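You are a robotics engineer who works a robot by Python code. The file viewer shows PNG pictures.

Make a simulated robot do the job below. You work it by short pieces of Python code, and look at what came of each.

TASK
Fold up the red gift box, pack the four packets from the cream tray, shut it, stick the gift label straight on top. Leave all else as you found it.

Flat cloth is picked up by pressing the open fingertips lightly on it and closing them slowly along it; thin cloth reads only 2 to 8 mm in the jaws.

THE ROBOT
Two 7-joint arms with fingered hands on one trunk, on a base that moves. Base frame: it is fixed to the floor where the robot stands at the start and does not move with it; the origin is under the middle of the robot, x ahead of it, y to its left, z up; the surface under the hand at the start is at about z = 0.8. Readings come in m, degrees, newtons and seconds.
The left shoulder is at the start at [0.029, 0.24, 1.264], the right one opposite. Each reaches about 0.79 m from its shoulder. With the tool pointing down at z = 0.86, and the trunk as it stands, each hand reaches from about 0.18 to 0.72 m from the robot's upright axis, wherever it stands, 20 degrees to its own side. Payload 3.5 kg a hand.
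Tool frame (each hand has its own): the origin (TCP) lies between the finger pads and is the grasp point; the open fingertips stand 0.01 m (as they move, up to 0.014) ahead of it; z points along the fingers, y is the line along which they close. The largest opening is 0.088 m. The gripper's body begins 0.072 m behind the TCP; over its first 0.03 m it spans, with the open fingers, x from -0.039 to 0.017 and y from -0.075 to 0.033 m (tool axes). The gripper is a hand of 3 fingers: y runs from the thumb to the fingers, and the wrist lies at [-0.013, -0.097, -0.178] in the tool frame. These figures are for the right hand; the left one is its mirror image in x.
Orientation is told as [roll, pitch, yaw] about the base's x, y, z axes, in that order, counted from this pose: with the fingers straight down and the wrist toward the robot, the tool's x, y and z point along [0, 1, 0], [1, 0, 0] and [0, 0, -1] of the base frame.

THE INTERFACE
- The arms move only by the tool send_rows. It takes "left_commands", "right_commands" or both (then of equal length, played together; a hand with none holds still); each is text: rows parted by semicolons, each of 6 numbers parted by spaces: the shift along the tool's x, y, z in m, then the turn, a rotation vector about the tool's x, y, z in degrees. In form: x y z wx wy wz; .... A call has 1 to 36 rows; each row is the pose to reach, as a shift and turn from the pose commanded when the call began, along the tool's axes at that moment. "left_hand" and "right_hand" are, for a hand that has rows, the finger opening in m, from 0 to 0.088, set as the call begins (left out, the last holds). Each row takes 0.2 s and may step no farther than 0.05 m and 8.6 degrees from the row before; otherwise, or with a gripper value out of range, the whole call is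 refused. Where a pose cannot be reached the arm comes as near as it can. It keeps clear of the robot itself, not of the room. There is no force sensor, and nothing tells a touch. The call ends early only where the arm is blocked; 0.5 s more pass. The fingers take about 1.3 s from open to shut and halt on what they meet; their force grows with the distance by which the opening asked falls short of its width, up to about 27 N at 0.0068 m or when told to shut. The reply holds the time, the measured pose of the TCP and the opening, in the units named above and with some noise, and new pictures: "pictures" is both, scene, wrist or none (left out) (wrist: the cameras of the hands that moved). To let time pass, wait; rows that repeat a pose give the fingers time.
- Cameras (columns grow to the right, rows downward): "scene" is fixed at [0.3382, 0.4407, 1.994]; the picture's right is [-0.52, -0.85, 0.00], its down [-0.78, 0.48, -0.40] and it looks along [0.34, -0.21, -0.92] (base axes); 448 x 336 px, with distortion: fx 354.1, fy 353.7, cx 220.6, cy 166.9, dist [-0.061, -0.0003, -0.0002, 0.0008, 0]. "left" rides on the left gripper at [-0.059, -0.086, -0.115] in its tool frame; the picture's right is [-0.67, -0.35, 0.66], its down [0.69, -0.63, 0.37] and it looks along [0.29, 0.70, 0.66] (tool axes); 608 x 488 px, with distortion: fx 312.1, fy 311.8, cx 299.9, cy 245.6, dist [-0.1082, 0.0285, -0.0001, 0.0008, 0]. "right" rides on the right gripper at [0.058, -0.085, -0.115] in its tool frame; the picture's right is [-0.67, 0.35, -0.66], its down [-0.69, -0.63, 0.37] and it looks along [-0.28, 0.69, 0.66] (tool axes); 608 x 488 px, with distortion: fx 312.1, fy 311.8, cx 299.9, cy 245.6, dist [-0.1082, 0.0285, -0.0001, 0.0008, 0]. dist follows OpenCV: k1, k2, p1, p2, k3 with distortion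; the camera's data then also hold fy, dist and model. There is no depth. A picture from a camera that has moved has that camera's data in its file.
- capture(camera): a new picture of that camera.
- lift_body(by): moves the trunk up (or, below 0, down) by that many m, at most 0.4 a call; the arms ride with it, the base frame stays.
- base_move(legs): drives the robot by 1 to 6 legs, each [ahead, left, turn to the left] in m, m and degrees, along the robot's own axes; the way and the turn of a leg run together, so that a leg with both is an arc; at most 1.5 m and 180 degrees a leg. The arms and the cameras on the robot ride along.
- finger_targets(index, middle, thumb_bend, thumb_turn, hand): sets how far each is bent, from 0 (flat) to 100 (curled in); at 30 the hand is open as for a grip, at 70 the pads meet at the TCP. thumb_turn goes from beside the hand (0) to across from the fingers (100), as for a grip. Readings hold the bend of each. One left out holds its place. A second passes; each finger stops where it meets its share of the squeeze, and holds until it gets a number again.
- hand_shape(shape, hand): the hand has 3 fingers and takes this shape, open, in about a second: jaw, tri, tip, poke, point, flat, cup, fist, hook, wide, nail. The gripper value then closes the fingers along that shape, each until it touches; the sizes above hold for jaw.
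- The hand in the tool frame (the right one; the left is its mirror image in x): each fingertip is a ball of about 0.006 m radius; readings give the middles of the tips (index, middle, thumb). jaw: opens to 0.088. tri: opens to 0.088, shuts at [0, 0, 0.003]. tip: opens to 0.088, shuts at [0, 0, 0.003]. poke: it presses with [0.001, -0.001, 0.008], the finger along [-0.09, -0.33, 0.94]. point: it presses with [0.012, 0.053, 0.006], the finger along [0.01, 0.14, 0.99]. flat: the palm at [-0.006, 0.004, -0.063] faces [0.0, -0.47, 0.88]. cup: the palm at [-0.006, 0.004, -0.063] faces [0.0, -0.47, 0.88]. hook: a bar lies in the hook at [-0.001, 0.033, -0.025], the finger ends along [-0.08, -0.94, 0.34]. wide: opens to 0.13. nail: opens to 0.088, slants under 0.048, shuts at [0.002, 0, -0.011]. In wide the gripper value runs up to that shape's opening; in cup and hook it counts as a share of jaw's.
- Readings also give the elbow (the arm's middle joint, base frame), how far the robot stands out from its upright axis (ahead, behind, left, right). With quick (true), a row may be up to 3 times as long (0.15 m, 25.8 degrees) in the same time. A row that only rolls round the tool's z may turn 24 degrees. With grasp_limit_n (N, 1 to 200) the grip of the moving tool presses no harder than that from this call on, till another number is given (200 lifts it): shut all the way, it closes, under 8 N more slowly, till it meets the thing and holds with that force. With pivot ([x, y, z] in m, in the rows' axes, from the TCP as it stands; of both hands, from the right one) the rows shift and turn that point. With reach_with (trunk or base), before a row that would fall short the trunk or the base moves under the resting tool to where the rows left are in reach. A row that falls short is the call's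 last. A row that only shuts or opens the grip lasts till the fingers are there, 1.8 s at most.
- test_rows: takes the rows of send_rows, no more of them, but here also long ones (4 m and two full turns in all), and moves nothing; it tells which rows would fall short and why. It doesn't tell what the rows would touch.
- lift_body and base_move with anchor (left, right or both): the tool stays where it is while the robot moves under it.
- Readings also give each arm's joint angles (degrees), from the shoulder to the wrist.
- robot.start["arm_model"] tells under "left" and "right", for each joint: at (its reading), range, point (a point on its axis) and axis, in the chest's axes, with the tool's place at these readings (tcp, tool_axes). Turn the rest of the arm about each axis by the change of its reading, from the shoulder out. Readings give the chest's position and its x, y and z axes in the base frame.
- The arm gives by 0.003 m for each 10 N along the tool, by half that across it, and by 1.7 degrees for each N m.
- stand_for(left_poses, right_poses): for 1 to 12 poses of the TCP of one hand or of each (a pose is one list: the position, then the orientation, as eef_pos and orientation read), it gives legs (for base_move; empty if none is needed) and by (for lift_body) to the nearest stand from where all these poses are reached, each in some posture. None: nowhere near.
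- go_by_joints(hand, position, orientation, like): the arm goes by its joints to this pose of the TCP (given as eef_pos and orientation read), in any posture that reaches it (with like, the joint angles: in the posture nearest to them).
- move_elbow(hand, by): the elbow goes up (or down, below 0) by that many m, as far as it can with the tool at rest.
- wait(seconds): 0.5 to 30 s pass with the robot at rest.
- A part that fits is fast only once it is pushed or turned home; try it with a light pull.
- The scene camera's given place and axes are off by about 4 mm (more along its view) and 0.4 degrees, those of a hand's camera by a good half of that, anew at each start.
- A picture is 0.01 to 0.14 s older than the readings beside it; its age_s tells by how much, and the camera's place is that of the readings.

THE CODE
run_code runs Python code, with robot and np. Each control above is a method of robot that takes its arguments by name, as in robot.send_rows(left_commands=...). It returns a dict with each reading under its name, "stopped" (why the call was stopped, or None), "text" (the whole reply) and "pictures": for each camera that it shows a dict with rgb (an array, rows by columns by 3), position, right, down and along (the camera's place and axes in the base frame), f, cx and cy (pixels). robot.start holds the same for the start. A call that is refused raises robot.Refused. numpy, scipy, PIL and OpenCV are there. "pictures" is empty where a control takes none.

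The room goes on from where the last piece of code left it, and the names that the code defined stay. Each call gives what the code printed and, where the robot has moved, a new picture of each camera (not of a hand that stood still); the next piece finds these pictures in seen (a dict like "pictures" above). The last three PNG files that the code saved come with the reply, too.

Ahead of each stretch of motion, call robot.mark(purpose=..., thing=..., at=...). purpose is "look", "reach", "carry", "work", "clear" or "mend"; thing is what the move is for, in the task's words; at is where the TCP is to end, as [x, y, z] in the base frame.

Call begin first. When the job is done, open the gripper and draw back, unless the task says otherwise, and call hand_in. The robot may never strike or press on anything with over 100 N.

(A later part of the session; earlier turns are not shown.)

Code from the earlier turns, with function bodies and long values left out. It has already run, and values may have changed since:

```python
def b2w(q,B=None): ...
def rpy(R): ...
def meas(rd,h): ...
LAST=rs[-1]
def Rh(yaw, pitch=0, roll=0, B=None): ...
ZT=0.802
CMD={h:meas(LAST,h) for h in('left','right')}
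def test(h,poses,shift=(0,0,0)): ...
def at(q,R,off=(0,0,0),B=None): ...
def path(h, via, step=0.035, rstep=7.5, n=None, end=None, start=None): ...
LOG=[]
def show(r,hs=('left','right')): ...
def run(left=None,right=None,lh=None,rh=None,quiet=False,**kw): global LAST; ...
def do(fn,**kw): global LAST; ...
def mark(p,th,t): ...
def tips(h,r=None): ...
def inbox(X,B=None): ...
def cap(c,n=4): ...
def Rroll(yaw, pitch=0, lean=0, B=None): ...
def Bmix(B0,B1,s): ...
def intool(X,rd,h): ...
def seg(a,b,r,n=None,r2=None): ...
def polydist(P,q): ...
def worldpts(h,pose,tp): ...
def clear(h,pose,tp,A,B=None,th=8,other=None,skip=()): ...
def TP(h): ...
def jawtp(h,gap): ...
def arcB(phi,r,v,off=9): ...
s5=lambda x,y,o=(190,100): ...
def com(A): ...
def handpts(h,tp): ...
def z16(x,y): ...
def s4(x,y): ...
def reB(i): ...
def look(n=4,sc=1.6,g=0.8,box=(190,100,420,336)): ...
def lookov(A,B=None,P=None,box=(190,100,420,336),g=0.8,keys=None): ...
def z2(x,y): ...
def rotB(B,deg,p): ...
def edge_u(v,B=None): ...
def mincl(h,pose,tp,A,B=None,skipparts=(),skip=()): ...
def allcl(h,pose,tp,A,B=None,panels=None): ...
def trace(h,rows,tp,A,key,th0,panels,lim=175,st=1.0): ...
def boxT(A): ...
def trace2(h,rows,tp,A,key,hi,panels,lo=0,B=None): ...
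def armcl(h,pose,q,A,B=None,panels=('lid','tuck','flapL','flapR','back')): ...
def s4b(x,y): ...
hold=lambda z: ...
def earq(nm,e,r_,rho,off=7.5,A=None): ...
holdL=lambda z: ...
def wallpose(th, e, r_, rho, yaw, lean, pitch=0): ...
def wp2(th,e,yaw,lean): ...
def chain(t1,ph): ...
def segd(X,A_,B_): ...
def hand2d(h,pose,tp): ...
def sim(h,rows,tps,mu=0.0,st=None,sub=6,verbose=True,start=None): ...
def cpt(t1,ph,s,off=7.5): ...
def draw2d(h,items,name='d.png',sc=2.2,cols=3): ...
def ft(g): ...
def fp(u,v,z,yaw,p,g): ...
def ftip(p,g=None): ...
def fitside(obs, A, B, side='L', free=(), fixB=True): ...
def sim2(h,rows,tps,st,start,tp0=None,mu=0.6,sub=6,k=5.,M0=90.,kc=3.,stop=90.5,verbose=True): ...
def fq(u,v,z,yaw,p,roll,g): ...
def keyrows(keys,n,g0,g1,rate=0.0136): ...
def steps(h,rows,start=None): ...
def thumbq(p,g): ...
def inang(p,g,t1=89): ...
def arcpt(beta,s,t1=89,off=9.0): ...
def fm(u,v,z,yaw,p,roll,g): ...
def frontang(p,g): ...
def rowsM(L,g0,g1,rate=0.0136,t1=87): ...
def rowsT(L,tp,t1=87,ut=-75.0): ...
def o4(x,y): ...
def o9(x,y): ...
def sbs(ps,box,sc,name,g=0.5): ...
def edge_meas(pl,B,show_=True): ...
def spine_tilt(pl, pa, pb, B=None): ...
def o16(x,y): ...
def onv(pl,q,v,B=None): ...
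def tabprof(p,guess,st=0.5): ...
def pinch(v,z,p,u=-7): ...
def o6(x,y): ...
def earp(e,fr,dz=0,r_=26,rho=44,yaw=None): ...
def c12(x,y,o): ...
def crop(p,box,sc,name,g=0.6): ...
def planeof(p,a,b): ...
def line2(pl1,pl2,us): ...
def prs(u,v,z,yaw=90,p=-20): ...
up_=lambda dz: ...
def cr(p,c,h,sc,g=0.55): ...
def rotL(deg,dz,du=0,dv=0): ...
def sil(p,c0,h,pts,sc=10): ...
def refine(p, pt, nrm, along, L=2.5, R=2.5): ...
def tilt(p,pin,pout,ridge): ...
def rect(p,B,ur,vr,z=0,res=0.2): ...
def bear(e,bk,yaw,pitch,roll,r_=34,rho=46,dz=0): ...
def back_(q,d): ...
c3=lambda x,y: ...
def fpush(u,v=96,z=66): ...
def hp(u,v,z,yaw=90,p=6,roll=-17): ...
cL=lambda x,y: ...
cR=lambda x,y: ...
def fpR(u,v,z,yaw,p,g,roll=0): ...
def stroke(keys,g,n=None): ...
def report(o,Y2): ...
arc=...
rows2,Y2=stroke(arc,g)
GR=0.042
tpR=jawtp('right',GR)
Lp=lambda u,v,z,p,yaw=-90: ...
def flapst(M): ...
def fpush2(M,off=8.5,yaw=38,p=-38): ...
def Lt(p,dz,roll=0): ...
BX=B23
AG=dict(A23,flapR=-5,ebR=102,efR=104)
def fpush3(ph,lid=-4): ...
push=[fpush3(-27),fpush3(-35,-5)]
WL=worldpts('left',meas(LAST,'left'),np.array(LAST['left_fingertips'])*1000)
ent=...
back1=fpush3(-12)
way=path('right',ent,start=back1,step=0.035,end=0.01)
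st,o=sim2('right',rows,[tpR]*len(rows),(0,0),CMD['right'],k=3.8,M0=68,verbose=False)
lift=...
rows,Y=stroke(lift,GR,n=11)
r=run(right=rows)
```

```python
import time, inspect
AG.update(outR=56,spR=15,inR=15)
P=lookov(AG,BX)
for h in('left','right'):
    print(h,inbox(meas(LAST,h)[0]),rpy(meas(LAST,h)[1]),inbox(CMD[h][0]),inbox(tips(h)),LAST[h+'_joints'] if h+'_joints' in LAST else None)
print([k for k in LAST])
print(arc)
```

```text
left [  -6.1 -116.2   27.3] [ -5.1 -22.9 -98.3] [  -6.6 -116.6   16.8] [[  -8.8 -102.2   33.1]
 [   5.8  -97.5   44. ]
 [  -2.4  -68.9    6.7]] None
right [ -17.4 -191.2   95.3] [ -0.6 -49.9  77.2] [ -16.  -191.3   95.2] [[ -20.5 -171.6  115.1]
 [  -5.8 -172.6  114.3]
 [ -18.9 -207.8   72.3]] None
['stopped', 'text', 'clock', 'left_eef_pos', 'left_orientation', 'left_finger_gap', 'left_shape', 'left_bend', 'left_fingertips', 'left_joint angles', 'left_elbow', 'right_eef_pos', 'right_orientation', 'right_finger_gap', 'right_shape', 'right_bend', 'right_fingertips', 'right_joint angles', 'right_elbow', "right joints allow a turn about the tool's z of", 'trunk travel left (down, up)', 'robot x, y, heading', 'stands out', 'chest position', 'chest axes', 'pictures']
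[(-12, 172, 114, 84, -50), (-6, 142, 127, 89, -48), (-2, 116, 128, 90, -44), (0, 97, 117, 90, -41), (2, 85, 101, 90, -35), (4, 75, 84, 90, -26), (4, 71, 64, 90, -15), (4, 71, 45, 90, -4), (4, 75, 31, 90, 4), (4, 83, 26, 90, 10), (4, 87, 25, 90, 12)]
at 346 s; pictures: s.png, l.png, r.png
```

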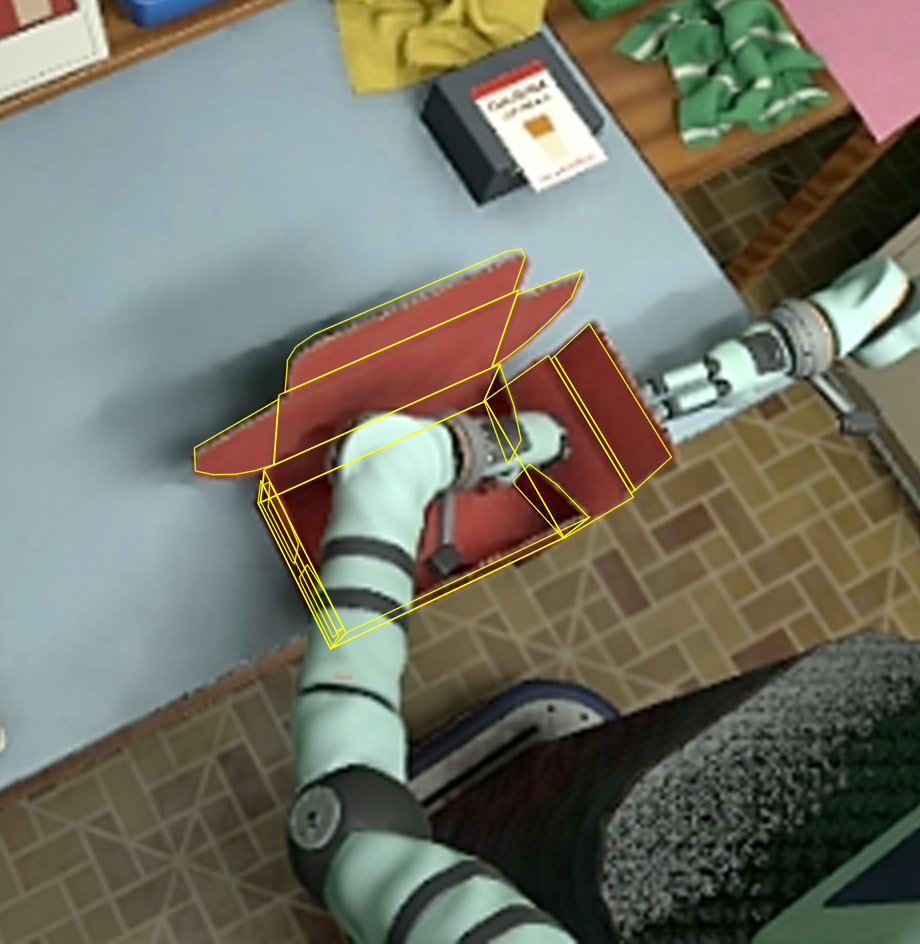

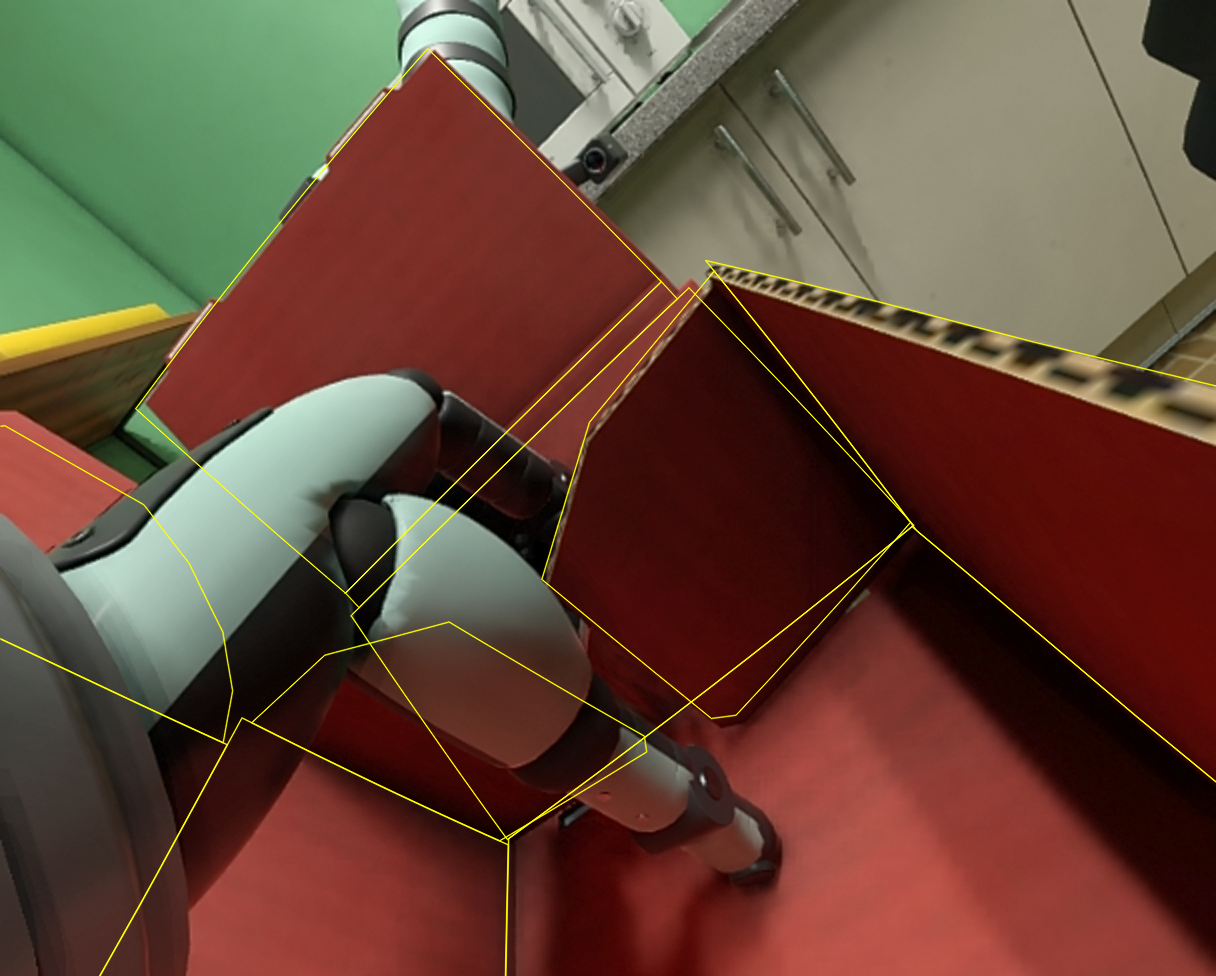

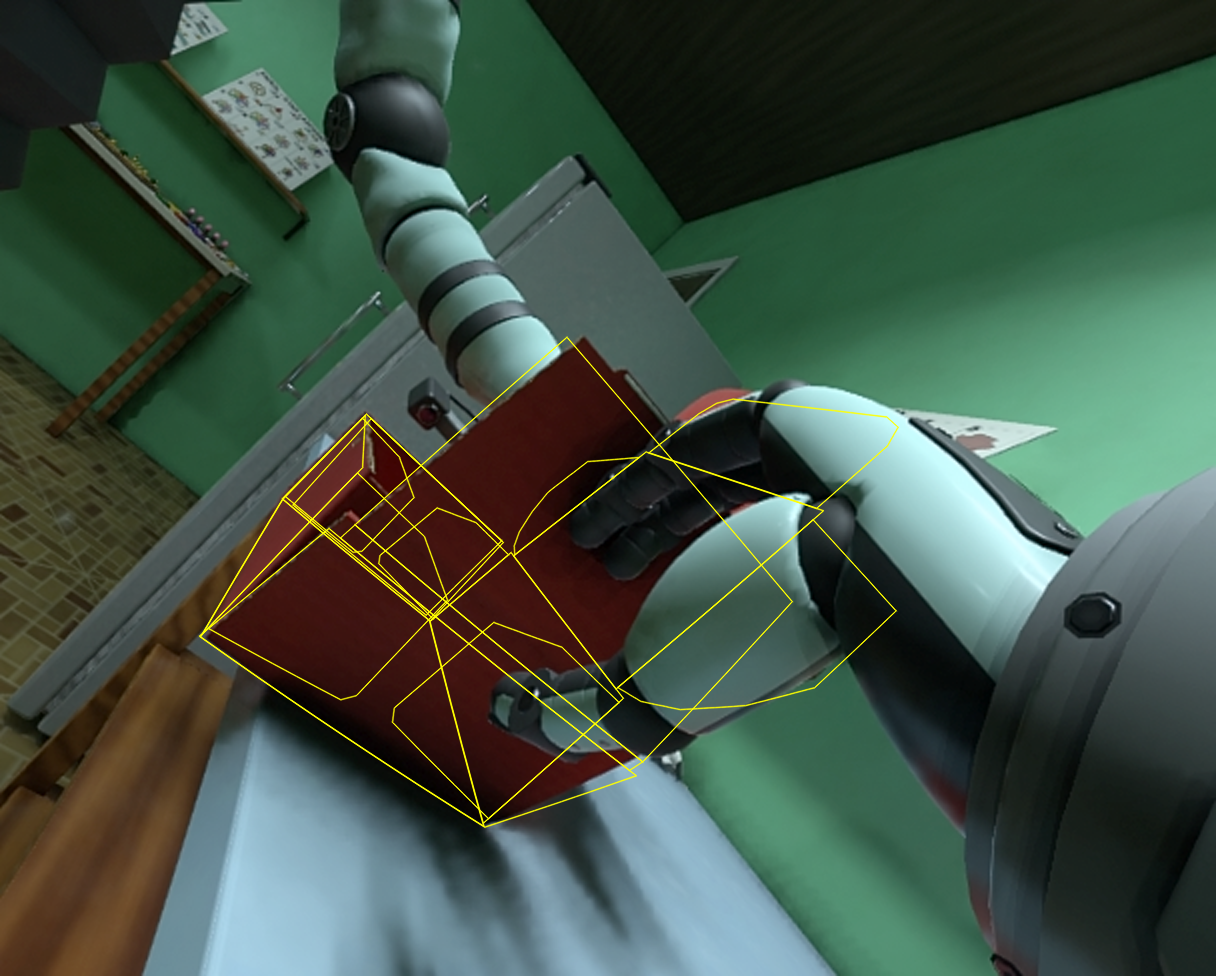

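```python
print(LAST['left_fingertips'])
tpL=np.array(LAST['left_fingertips'])*1000
m=meas(LAST,'left')
A=dict(AG,efR=103,ebR=103)
print(allcl('left',m,tpL,A,BX))
for k,(X,r) in worldpts('left',m,tpL).items():
    q=inbox(X);print(k,(q-r[:,None]).min(0).round(),(q+r[:,None]).max(0).round())
tp74=np.array([[-5,-0.5,1.5],[9,-0.5,1.5],tpL[2]])
print(allcl('left',m,tp74,dict(AG,efR=88,ebR=88),BX))
for k,(X,r) in worldpts('left',m,tp74).items():
    q=inbox(X);print(k,(q-r[:,None]).min(0).round(),(q+r[:,None]).max(0).round())
# history of finger tips vs bend
seenb={}
for r in LOG:
    if 'left_bend' in r: seenb[tuple(r['left_bend'][:2])]=np.round(np.array(r['left_fingertips'][:2])*1000).tolist()
for k in sorted(seenb): print(k,seenb[k])
```

```text
[[-0.0039, -0.0106, -0.0105], [0.0095, -0.011, -0.0237], [0.0029, -0.0517, 0.0003]]
{'index': (-3.8, 'efR', (-101, -170, -5)), 'middle': (-2.9, 'ebR', (106, -178, -2)), 'thumb': (1.4, 'base', (-2, -69, 8)), 'palm': (19.5, 'ebR', (161, -175, -5)), 'wrist': (16.5, 'lid', (239, 90, 59)), 'cam': (15.3, 'front', (-180, 21, 16))}
index [ -18. -130.   27.] [ -2. -96. 107.]
middle [  -3. -137.   38.] [ 18. -91. 105.]
thumb [-19. -80.   0.] [  9. -53. 104.]
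palm [ -20. -122.   86.] [ 30. -42. 116.]
wrist [-23. -56.  78.] [ 73. 133. 220.]
cam [-74. -16.  90.] [-10.  43. 134.]
{'index': (-5.4, 'efR', (-94, -167, -4)), 'middle': (-2.2, 'ebR', (87, -178, -4)), 'thumb': (1.4, 'base', (-2, -69, 8)), 'palm': (18.3, 'ebR', (160, -176, 2)), 'wrist': (16.5, 'lid', (239, 90, 59)), 'cam': (15.3, 'front', (-180, 21, 16))}
index [ -19. -130.   20.] [  -2. -102.  107.]
middle [  -4. -140.   18.] [  18. -107.  105.]
thumb [-19. -80.   0.] [  9. -53. 104.]
palm [ -20. -122.   86.] [ 30. -42. 116.]
wrist [-23. -56.  78.] [ 73. 133. 220.]
cam [-74. -16.  90.] [-10.  43. 134.]
(0.0, 3.0) [[-13.0, 82.0, -23.0], [9.0, 87.0, -12.0]]
(0.0, 6.0) [[-2.0, 84.0, -25.0], [6.0, 82.0, -11.0]]
(0.0, 9.0) [[4.0, 85.0, -37.0], [9.0, 79.0, -7.0]]
(0.0, 12.0) [[4.0, 85.0, -37.0], [13.0, 75.0, -4.0]]
(1.0, 3.0) [[-9.0, 80.0, -17.0], [9.0, 86.0, -13.0]]
(2.0, 3.0) [[-9.0, 80.0, -17.0], [8.0, 86.0, -13.0]]
(3.0, 72.0) [[-8.0, 79.0, -17.0], [8.0, 14.0, -12.0]]
(5.0, 9.0) [[-11.0, 74.0, -14.0], [9.0, 80.0, -7.0]]
(10.0, 3.0) [[-4.0, 73.0, -13.0], [9.0, 86.0, -13.0]]
(10.0, 9.0) [[-8.0, 72.0, -12.0], [9.0, 80.0, -7.0]]
(12.0, 3.0) [[-16.0, 70.0, -11.0], [9.0, 86.0, -13.0]]
(20.0, 9.0) [[-7.0, 63.0, -6.0], [9.0, 79.0, -7.0]]
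(27.0, 97.0) [[-12.0, 55.0, -1.0], [9.0, -6.0, -44.0]]
(30.0, 29.0) [[-4.0, 49.0, 2.0], [9.0, 52.0, 4.0]]
(30.0, 30.0) [[-5.0, 48.0, 2.0], [9.0, 50.0, 4.0]]
(32.0, 30.0) [[-5.0, 49.0, 2.0], [8.0, 50.0, 2.0]]
(38.0, 9.0) [[-5.0, 41.0, 4.0], [9.0, 79.0, -8.0]]
(39.0, 38.0) [[-5.0, 39.0, 2.0], [9.0, 41.0, 4.0]]
(40.0, 39.0) [[-6.0, 39.0, 3.0], [9.0, 40.0, 4.0]]
(40.0, 40.0) [[-5.0, 39.0, 3.0], [9.0, 39.0, 3.0]]
(40.0, 41.0) [[-5.0, 39.0, 3.0], [10.0, 38.0, 3.0]]
(41.0, 40.0) [[-5.0, 38.0, 4.0], [9.0, 39.0, 3.0]]
(43.0, 39.0) [[-5.0, 35.0, 4.0], [10.0, 41.0, 4.0]]
(43.0, 43.0) [[-5.0, 36.0, 3.0], [10.0, 36.0, 3.0]]
(44.0, 41.0) [[-5.0, 34.0, 4.0], [9.0, 37.0, 3.0]]
(47.0, 41.0) [[-5.0, 30.0, 4.0], [9.0, 37.0, 3.0]]
(49.0, 49.0) [[-5.0, 28.0, 3.0], [9.0, 29.0, 3.0]]
(49.0, 51.0) [[-5.0, 28.0, 4.0], [10.0, 28.0, 3.0]]
(50.0, 50.0) [[-5.0, 28.0, 3.0], [9.0, 28.0, 3.0]]
(52.0, 52.0) [[-4.0, 25.0, 3.0], [9.0, 26.0, 4.0]]
(53.0, 50.0) [[-5.0, 25.0, 3.0], [10.0, 27.0, 3.0]]
(54.0, 51.0) [[-3.0, 25.0, 3.0], [10.0, 27.0, 2.0]]
(54.0, 52.0) [[-6.0, 24.0, 3.0], [10.0, 26.0, 3.0]]
(54.0, 54.0) [[-5.0, 24.0, 3.0], [8.0, 24.0, 2.0]]
(55.0, 54.0) [[-5.0, 23.0, 3.0], [9.0, 24.0, 3.0]]
(55.0, 55.0) [[-5.0, 22.0, 3.0], [9.0, 23.0, 3.0]]
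(56.0, 55.0) [[-5.0, 23.0, 2.0], [11.0, 22.0, 4.0]]
(56.0, 56.0) [[-5.0, 22.0, 3.0], [9.0, 22.0, 2.0]]
(56.0, 57.0) [[-6.0, 20.0, 4.0], [8.0, 21.0, 3.0]]
(57.0, 55.0) [[-5.0, 22.0, 4.0], [10.0, 23.0, 2.0]]
(57.0, 56.0) [[-5.0, 22.0, 2.0], [10.0, 23.0, 1.0]]
(58.0, 55.0) [[-4.0, 21.0, 2.0], [10.0, 23.0, 2.0]]
(58.0, 56.0) [[-4.0, 21.0, 2.0], [9.0, 23.0, 2.0]]
(58.0, 57.0) [[-4.0, 21.0, 2.0], [9.0, 22.0, 0.0]]
(60.0, 60.0) [[-5.0, 18.0, 2.0], [9.0, 19.0, 2.0]]
(61.0, 59.0) [[-5.0, 17.0, 2.0], [10.0, 18.0, 2.0]]
(61.0, 60.0) [[-5.0, 17.0, 2.0], [9.0, 19.0, 2.0]]
(61.0, 61.0) [[-6.0, 17.0, 2.0], [10.0, 17.0, 2.0]]
(61.0, 62.0) [[-5.0, 17.0, 1.0], [10.0, 16.0, 1.0]]
(62.0, 60.0) [[-5.0, 17.0, 2.0], [9.0, 18.0, 2.0]]
(62.0, 61.0) [[-5.0, 17.0, 2.0], [9.0, 18.0, 1.0]]
(66.0, 65.0) [[-5.0, 8.0, 4.0], [9.0, 10.0, 3.0]]
(66.0, 68.0) [[-5.0, 7.0, 4.0], [9.0, 8.0, 4.0]]
(68.0, 70.0) [[-5.0, 7.0, 4.0], [9.0, 8.0, 3.0]]
(69.0, 69.0) [[-5.0, 7.0, 4.0], [9.0, 6.0, 3.0]]
(69.0, 70.0) [[-5.0, 7.0, 4.0], [10.0, 6.0, 3.0]]
(70.0, 69.0) [[-5.0, 7.0, 3.0], [9.0, 8.0, 3.0]]
(70.0, 70.0) [[-4.0, 7.0, 3.0], [10.0, 6.0, 3.0]]
(71.0, 56.0) [[-5.0, 8.0, 2.0], [9.0, 21.0, 2.0]]
(71.0, 58.0) [[-3.0, 7.0, -0.0], [10.0, 21.0, 2.0]]
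(71.0, 59.0) [[-5.0, 7.0, -0.0], [10.0, 20.0, 2.0]]
(71.0, 60.0) [[-3.0, 7.0, -0.0], [9.0, 19.0, 2.0]]
(72.0, 74.0) [[-5.0, 1.0, 1.0], [8.0, 2.0, -6.0]]
(80.0, 85.0) [[-4.0, -11.0, -10.0], [10.0, -11.0, -24.0]]
(80.0, 86.0) [[-4.0, -11.0, -10.0], [10.0, -11.0, -24.0]]
at 346 s; pictures: none, as the robot has not moved
```

```python
tp71=np.array([[-5,3,2],[9,3,1],tpL[2]])
thL=tpL[2]/1000
def La(u,v,z,p,roll=-5,yaw=-91): return at((u,v,z),Rh(yaw,p,roll),thL)
print(inbox(CMD['left'][0]+CMD['left'][1]@thL),rpy(CMD['left'][1]))
A=dict(AG,efR=88,ebR=88)
for cand in [(-2,-69,30,-23),(-2,-68,56,-22),(-2,-45,68,-19),(-2,0,62,-14),(-2,40,35,-10),(-2,45,6.7,-8),(-2,45,6.7,-12),(-2,55,6.7,-8),(-8,45,6.7,-8,-8)]:
    p=La(*cand);print(cand,inbox(p[0]),clear('left',p,tp71,A,BX,th=12,skip=('base',)))
p=La(-2,45,6.7,-8)
for k,(X,r) in worldpts('left',p,tp71).items():
    q=inbox(X);print(k,(q-r[:,None]).min(0).round(),(q+r[:,None]).max(0).round())
rowsA,YA=stroke(arc,GR)
WL=worldpts('left',p,tp71)
for pr,y in zip(rowsA,YA):
    print(y.round(),[c for c in clear('right',pr,jawtp('right',GR),A,BX,th=10,other=WL,skip=('inR','outR','spR','efR','ebR'))])
```

```text
[ -3.  -70.3  -6. ] [ -6.     -25.5    -98.1417]
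(-2, -69, 30, -23) [  -5.7 -116.3   50.7] [(-2, 'index', 'efR', (-119, -168, -7)), (1, 'middle', 'ebR', (112, -180, -7)), (3, 'middle', 'efR', (-118, -182, -7))]
(-2, -68, 56, -22) [  -5.7 -115.7   75.9] [(6, 'index', 'efR', (-144, -168, -6)), (7, 'middle', 'ebR', (137, -183, -6)), (12, 'middle', 'efR', (-143, -182, -6))]
(-2, -45, 68, -19) [ -5.7 -93.6  85.4] []
(-2, 0, 62, -14) [ -5.7 -50.   75. ] []
(-2, 40, 35, -10) [ -5.7 -10.8  44.5] []
(-2, 45, 6.7, -8) [-5.8 -6.1 14.4] [(3, 'thumb', 'table'), (9, 'index', 'table'), (9, 'middle', 'table')]
(-2, 45, 6.7, -12) [-5.7 -5.4 18. ] [(3, 'thumb', 'table')]
(-2, 55, 6.7, -8) [-5.8  3.9 14.4] [(3, 'thumb', 'table'), (9, 'index', 'table'), (9, 'middle', 'table')]
(-8, 45, 6.7, -8, -8) [-11.7  -6.   14.6] [(3, 'thumb', 'table'), (9, 'middle', 'table'), (10, 'index', 'table')]
index [-19. -31.   7.] [-2. -3. 93.]
middle [ -3. -41.   7.] [18. -3. 90.]
thumb [-19.  14.   0.] [  9.  52. 102.]
palm [-20. -30.  72.] [ 29.  46. 117.]
wrist [-23.  24.  90.] [ 72. 197. 256.]
cam [-75.  66. 109.] [-10. 127. 153.]
[ -9. 159. 122.  87. -49.] []
[ -6. 145. 127.  89. -48.] []
[ -4. 130. 128.  90. -46.] []
[ -2. 115. 128.  90. -44.] []
[ -1. 102. 121.  90. -42.] []
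[  1.  91. 110.  90. -39.] []
[  2.  83.  98.  90. -34.] []
[  4.  76.  87.  90. -28.] []
[  4.  73.  77.  90. -22.] []
[  4.  71.  66.  90. -16.] []
[  4.  71.  57.  90. -11.] []
[ 4. 71. 47. 90. -5.] [(14, 'middle', 'other middle')]
[ 4. 73. 36. 90.  1.] [(10, 'middle', 'other middle')]
[ 4. 77. 29. 90.  6.] [(10, 'middle', 'other middle')]
[ 4. 87. 25. 90. 12.] [(16, 'middle', 'other middle')]
at 346 s; pictures: none, as the robot has not moved
```

```python
pA=La(-2,62,6.7,-10)
print(clear('left',pA,tp71,A,BX,th=14,skip=('base',)))
via=[La(-2,-69.5,14,-23),La(-2,-69.5,40,-23),La(-2,-62,62,-21),La(-2,-30,70,-17),La(-2,20,60,-13),La(-2,54,35,-10),La(-2,62,12,-10),La(-2,62,-1.5,-11)]
rows=path('left',via,step=0.028,end=0.007)
print(len(rows));print(test('left',rows))
for p in rows: 
    c=clear('left',p,tp71,A,BX,th=6,skip=('base',))
    print(inbox(p[0]+p[1]@thL),[x for x in c if x[2]!='table'])
```

```text
[(3, 'thumb', 'table'), (11, 'index', 'table'), (11, 'middle', 'table'), (11, 'wrist', 'spL', (23, 210, -16)), (12, 'wrist', 'inL', (23, 182, -12))]
10
['every row is in reach']
[ -2.  -69.5  22.9] [(-1, 'index', 'efR', (-112, -168, -8)), (1, 'middle', 'ebR', (105, -179, -8)), (3, 'middle', 'efR', (-111, -182, -7))]
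[ -2.  -67.9  50. ] [(1, 'index', 'efR', (-138, -168, -6)), (3, 'middle', 'ebR', (132, -182, -6))]
[ -2.  -47.2  67.3] []
[ -2.  -19.7  70. ] []
[-2.   6.6 64.5] []
[-2.  31.3 55. ] []
[-2.  51.4 38.9] []
[-2.  60.4 20.9] []
[-2.  62.1  7.8] []
[-2.  62.  -1.5] [(4, 'wrist', 'inL', (23, 191, -10)), (4, 'wrist', 'spL', (23, 208, -7))]
at 346 s; pictures: scene
```

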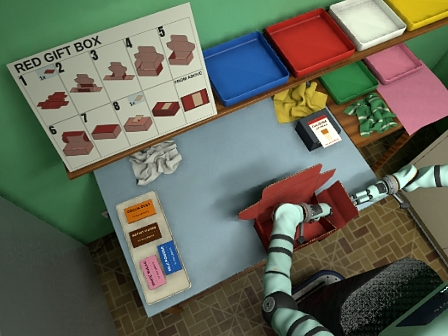

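```python
via=[La(-2,-69.5,14,-23),La(-2,-69.5,40,-23),La(-2,-62,62,-21),La(-2,-30,70,-17),La(-2,20,60,-13),La(-2,52,35,-10),La(-2,60,12,-9.5),La(-2,60,-1.5,-10)]
rows=path('left',via,step=0.024,end=0.007)
mark('clear','right ears of the red gift box',CMD['left'][0])
r=do('finger_targets',index=71,middle=71,hand='left')
print(r['left_bend'],inbox(tips('left')))
mark('reach','floor of the red gift box (hold it down)',rows[-1][0])
r=run(left=rows)
print(inbox(tips('left')),inbox(tips('right')))
P=lookov(dict(AG,efR=88,ebR=88),BX)
```

```text
[73.0, 74.0, 38.0, 100.0] [[  -7.4 -114.5   28.7]
 [   4.  -116.1   32.6]
 [  -0.2  -67.3    7.1]]
{"left joints allow a turn about the tool's z of": [190.0, -140.0]}
left pos [0.4584 0.0897 0.8162] box [-3.7 10.2 14.2] rpy [-4.8, -8.8, -98.1] err mm [2.1 0.7 6.2] deg [ 1.2 -0.4  0.2] gap 0.0433 bend [71.0, 71.0, 38.0, 100.0]
   tips [[-5.0, 3.7, 1.9], [8.9, 3.8, 2.1], [2.8, -53.3, -1.3]] q [38.9, 30.0, -53.8, 73.0, 114.7, -70.6, -53.2]
[[-8.9  6.4 13.3]
 [ 4.9  5.9 12. ]
 [-0.  63.   7.1]] [[ -19.5 -173.3  113.8]
 [  -6.2 -173.9  112.5]
 [ -17.9 -209.3   70.8]]
at 350 s; pictures: scene, left, s.png, l.png, r.png
```

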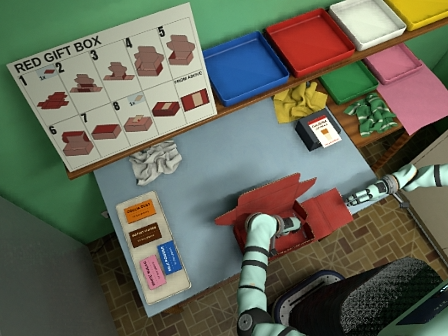

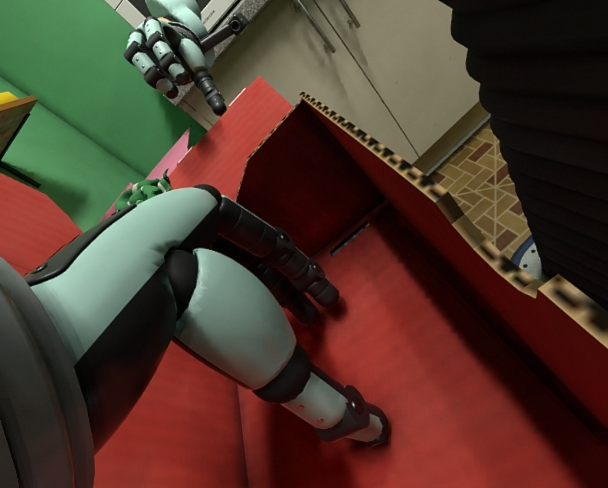

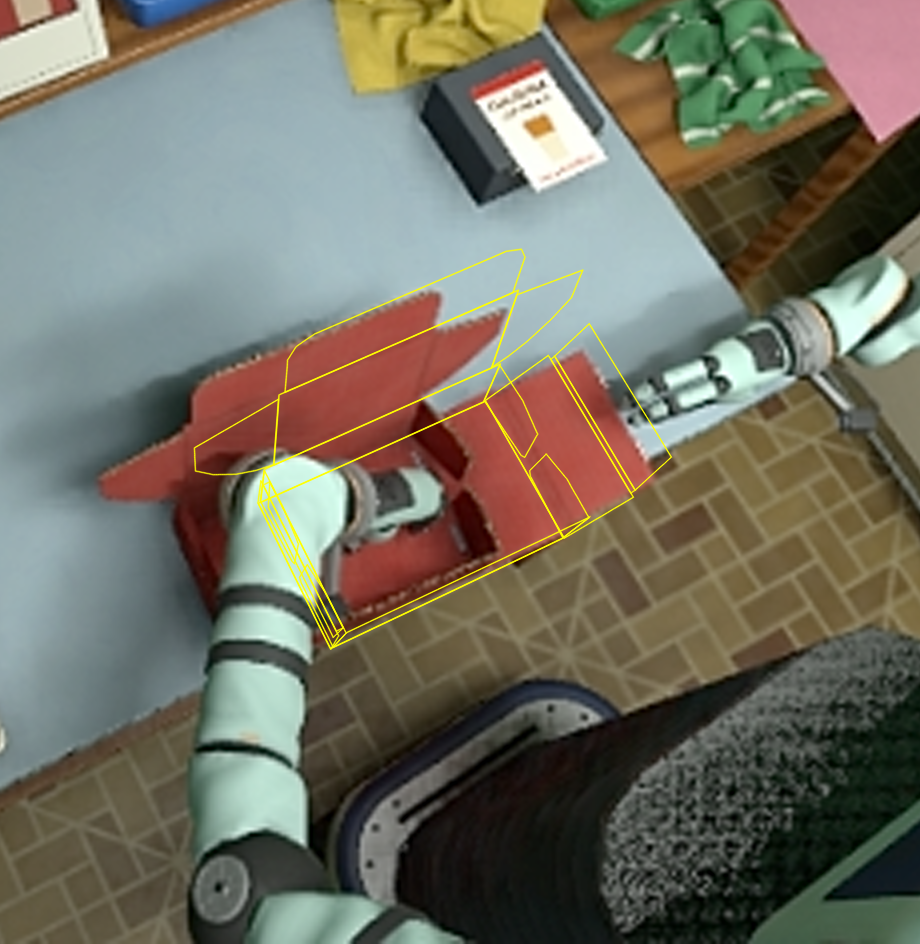

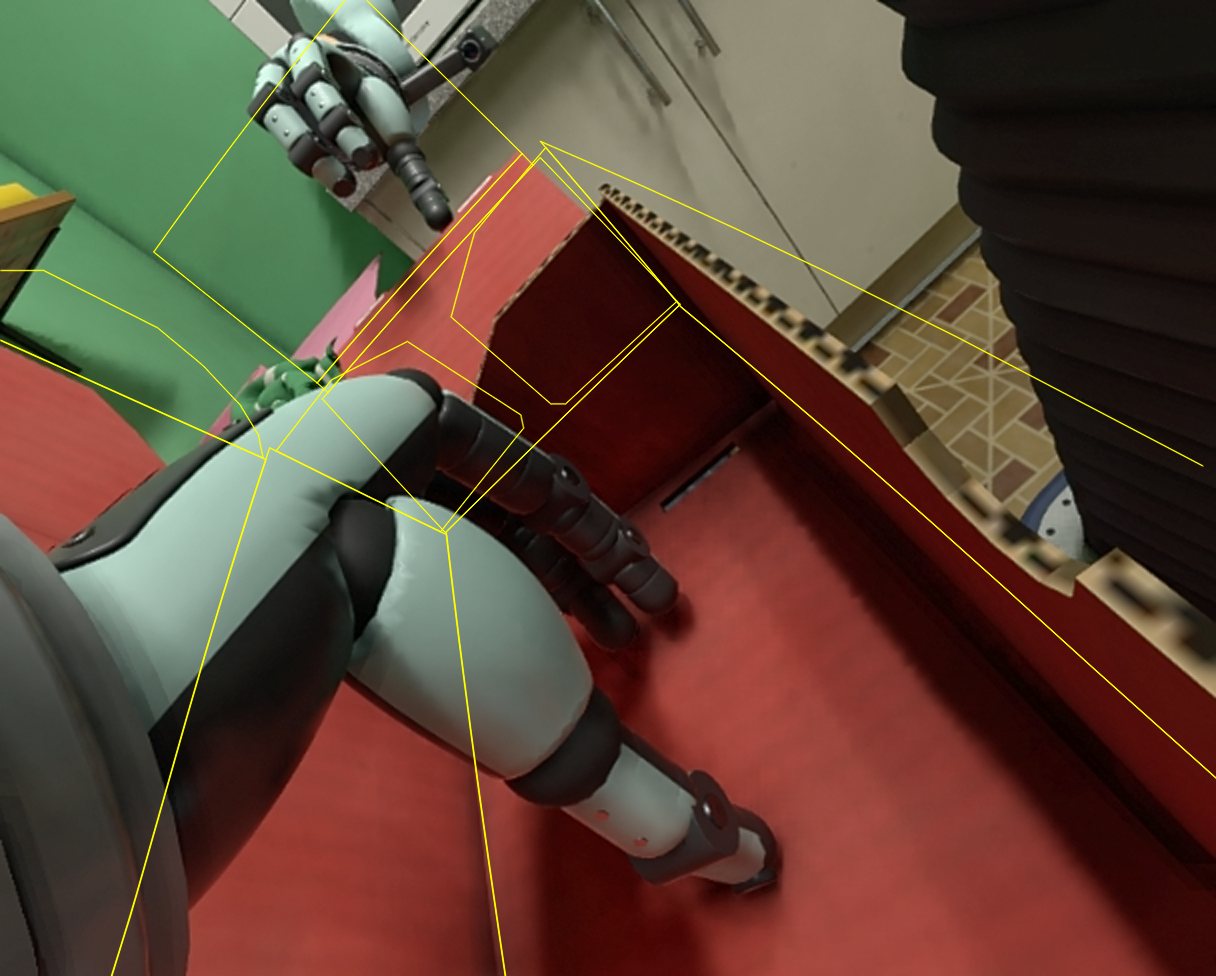

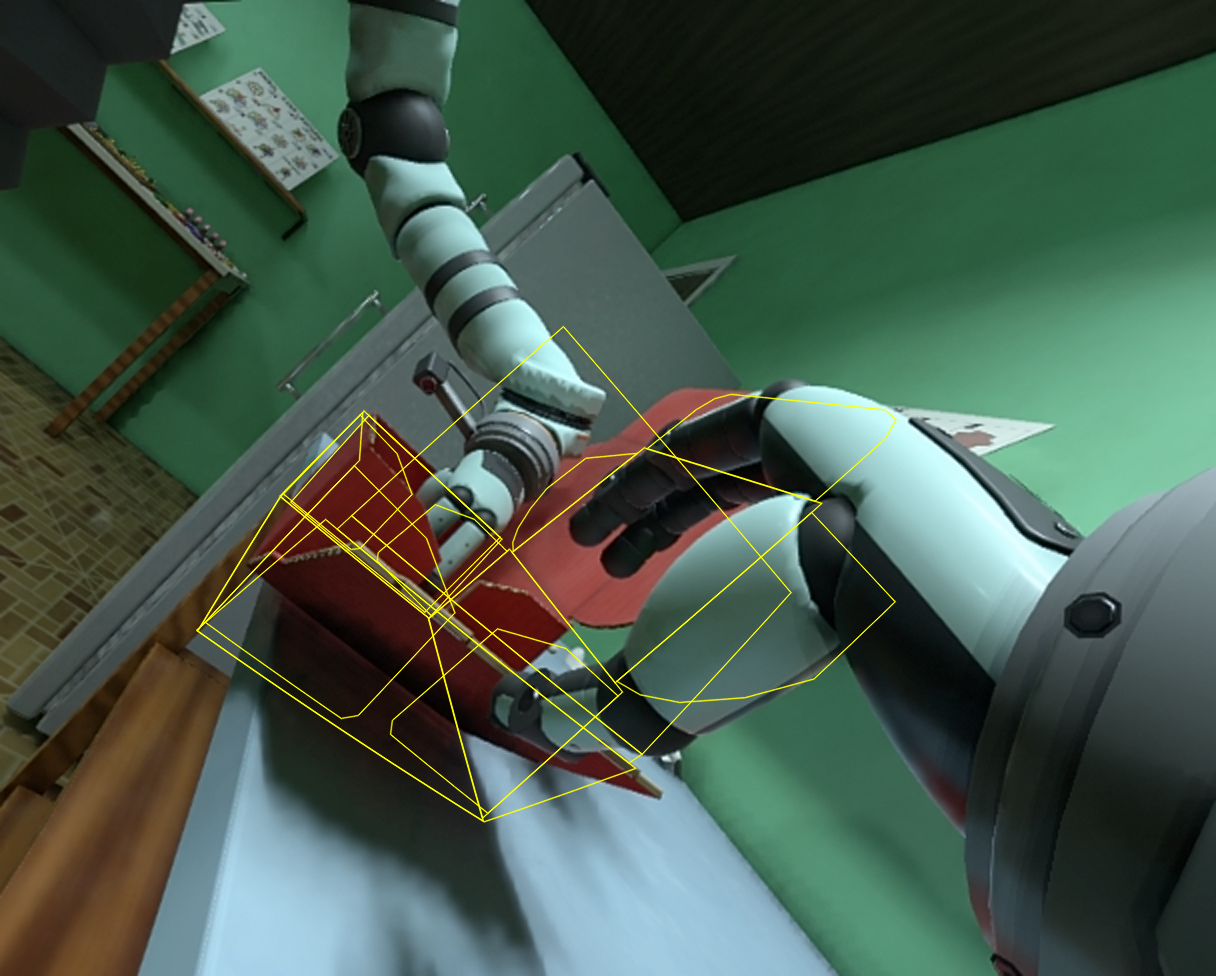

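```python
P={c:cap(c) for c in('scene','left','right')}
B24=dict(c=b2w([0.004,0.066,ZT])[:2],a=BX['a']+np.radians(0))
A=dict(AG,efR=88,ebR=88,outR=25,spR=8,inR=8)
_=lookov(A,B24,P)
```

```text
at 350 s; pictures: s.png, l.png, r.png
```

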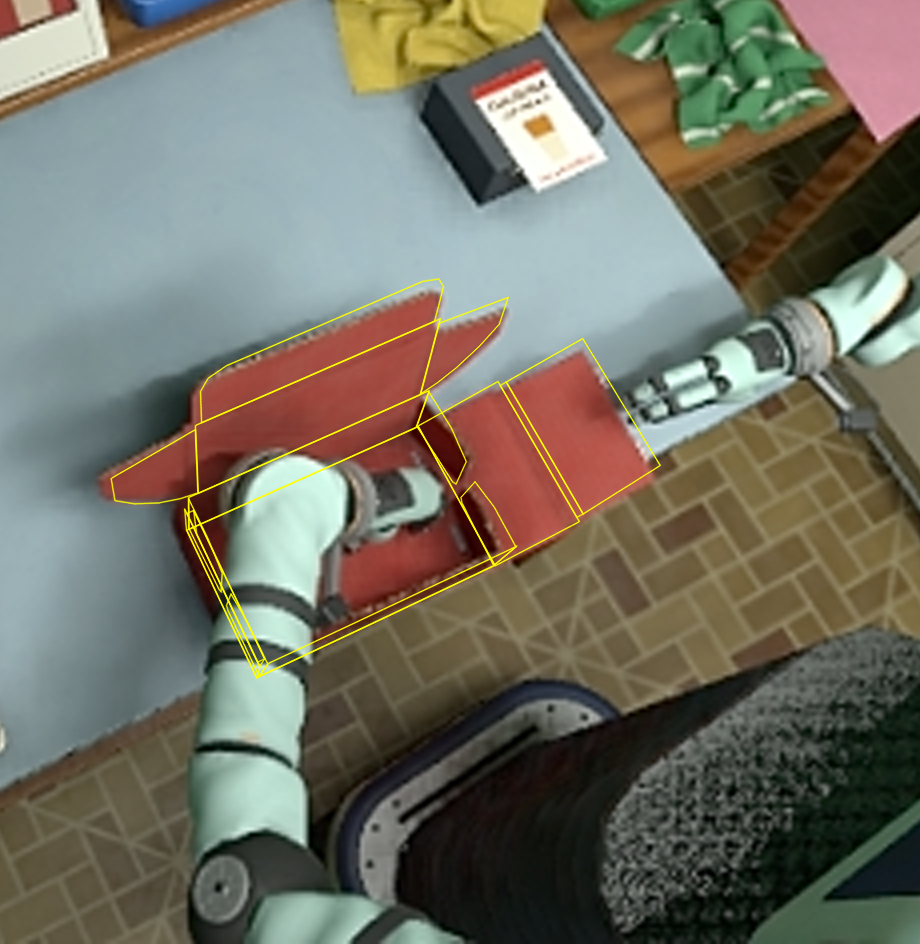

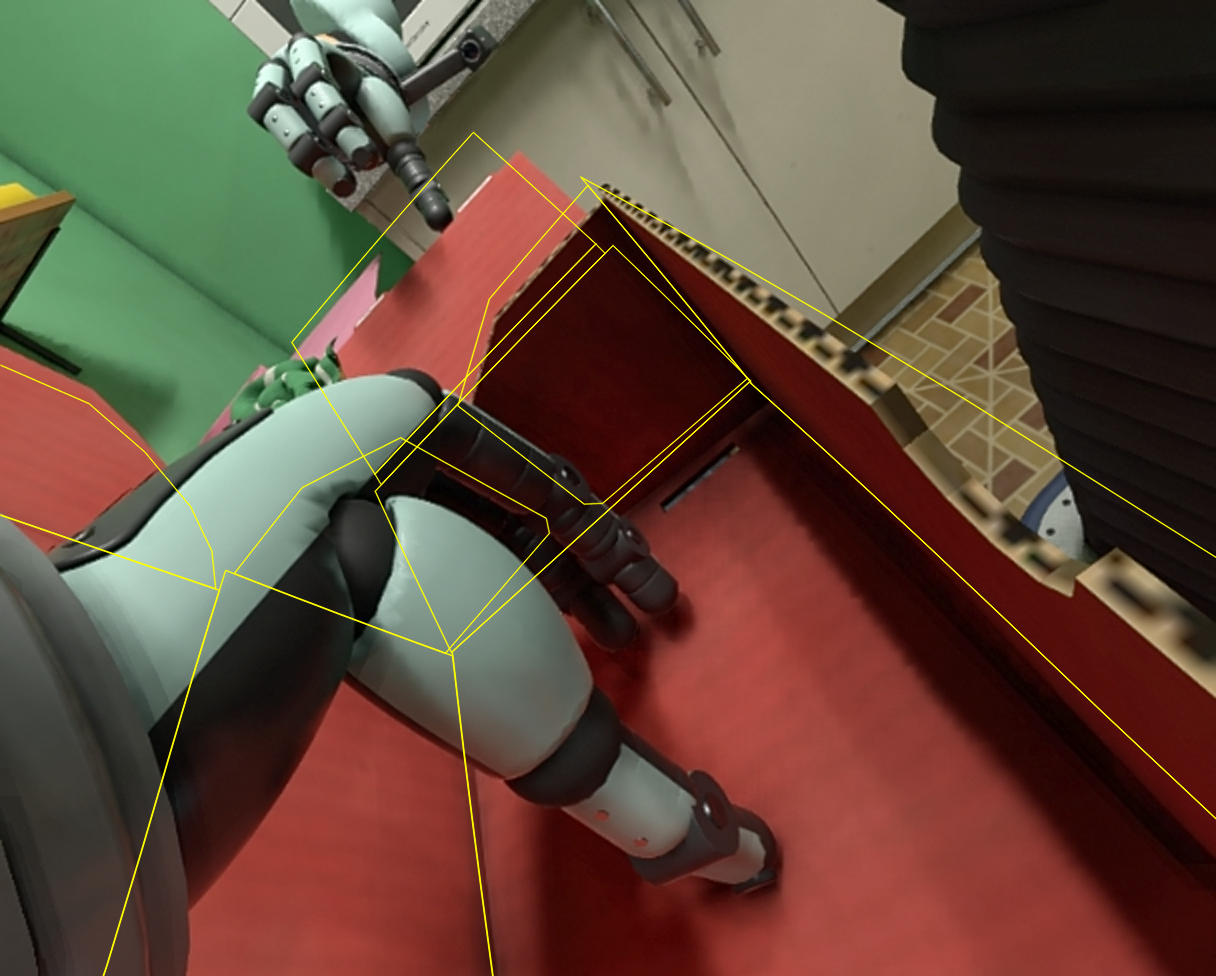

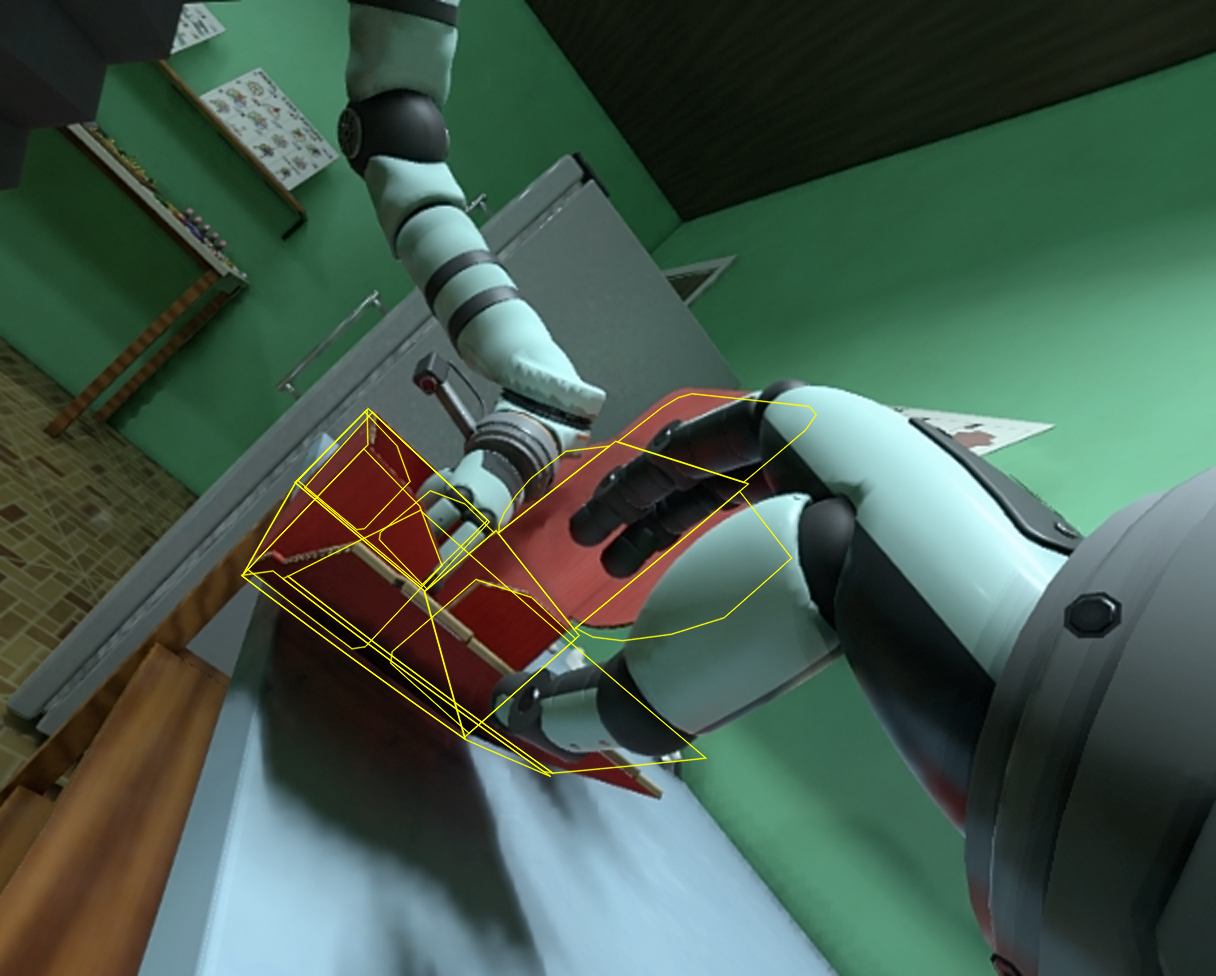

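```python
crop(P['left'],(230,60,430,290),5,'a.png',0.7)
crop(P['right'],(110,190,350,410),4,'b.png',0.7)
crop(P['scene'],(205,160,365,280),7,'c.png',0.9)
```

```text
at 350 s; pictures: a.png, b.png, c.png
```

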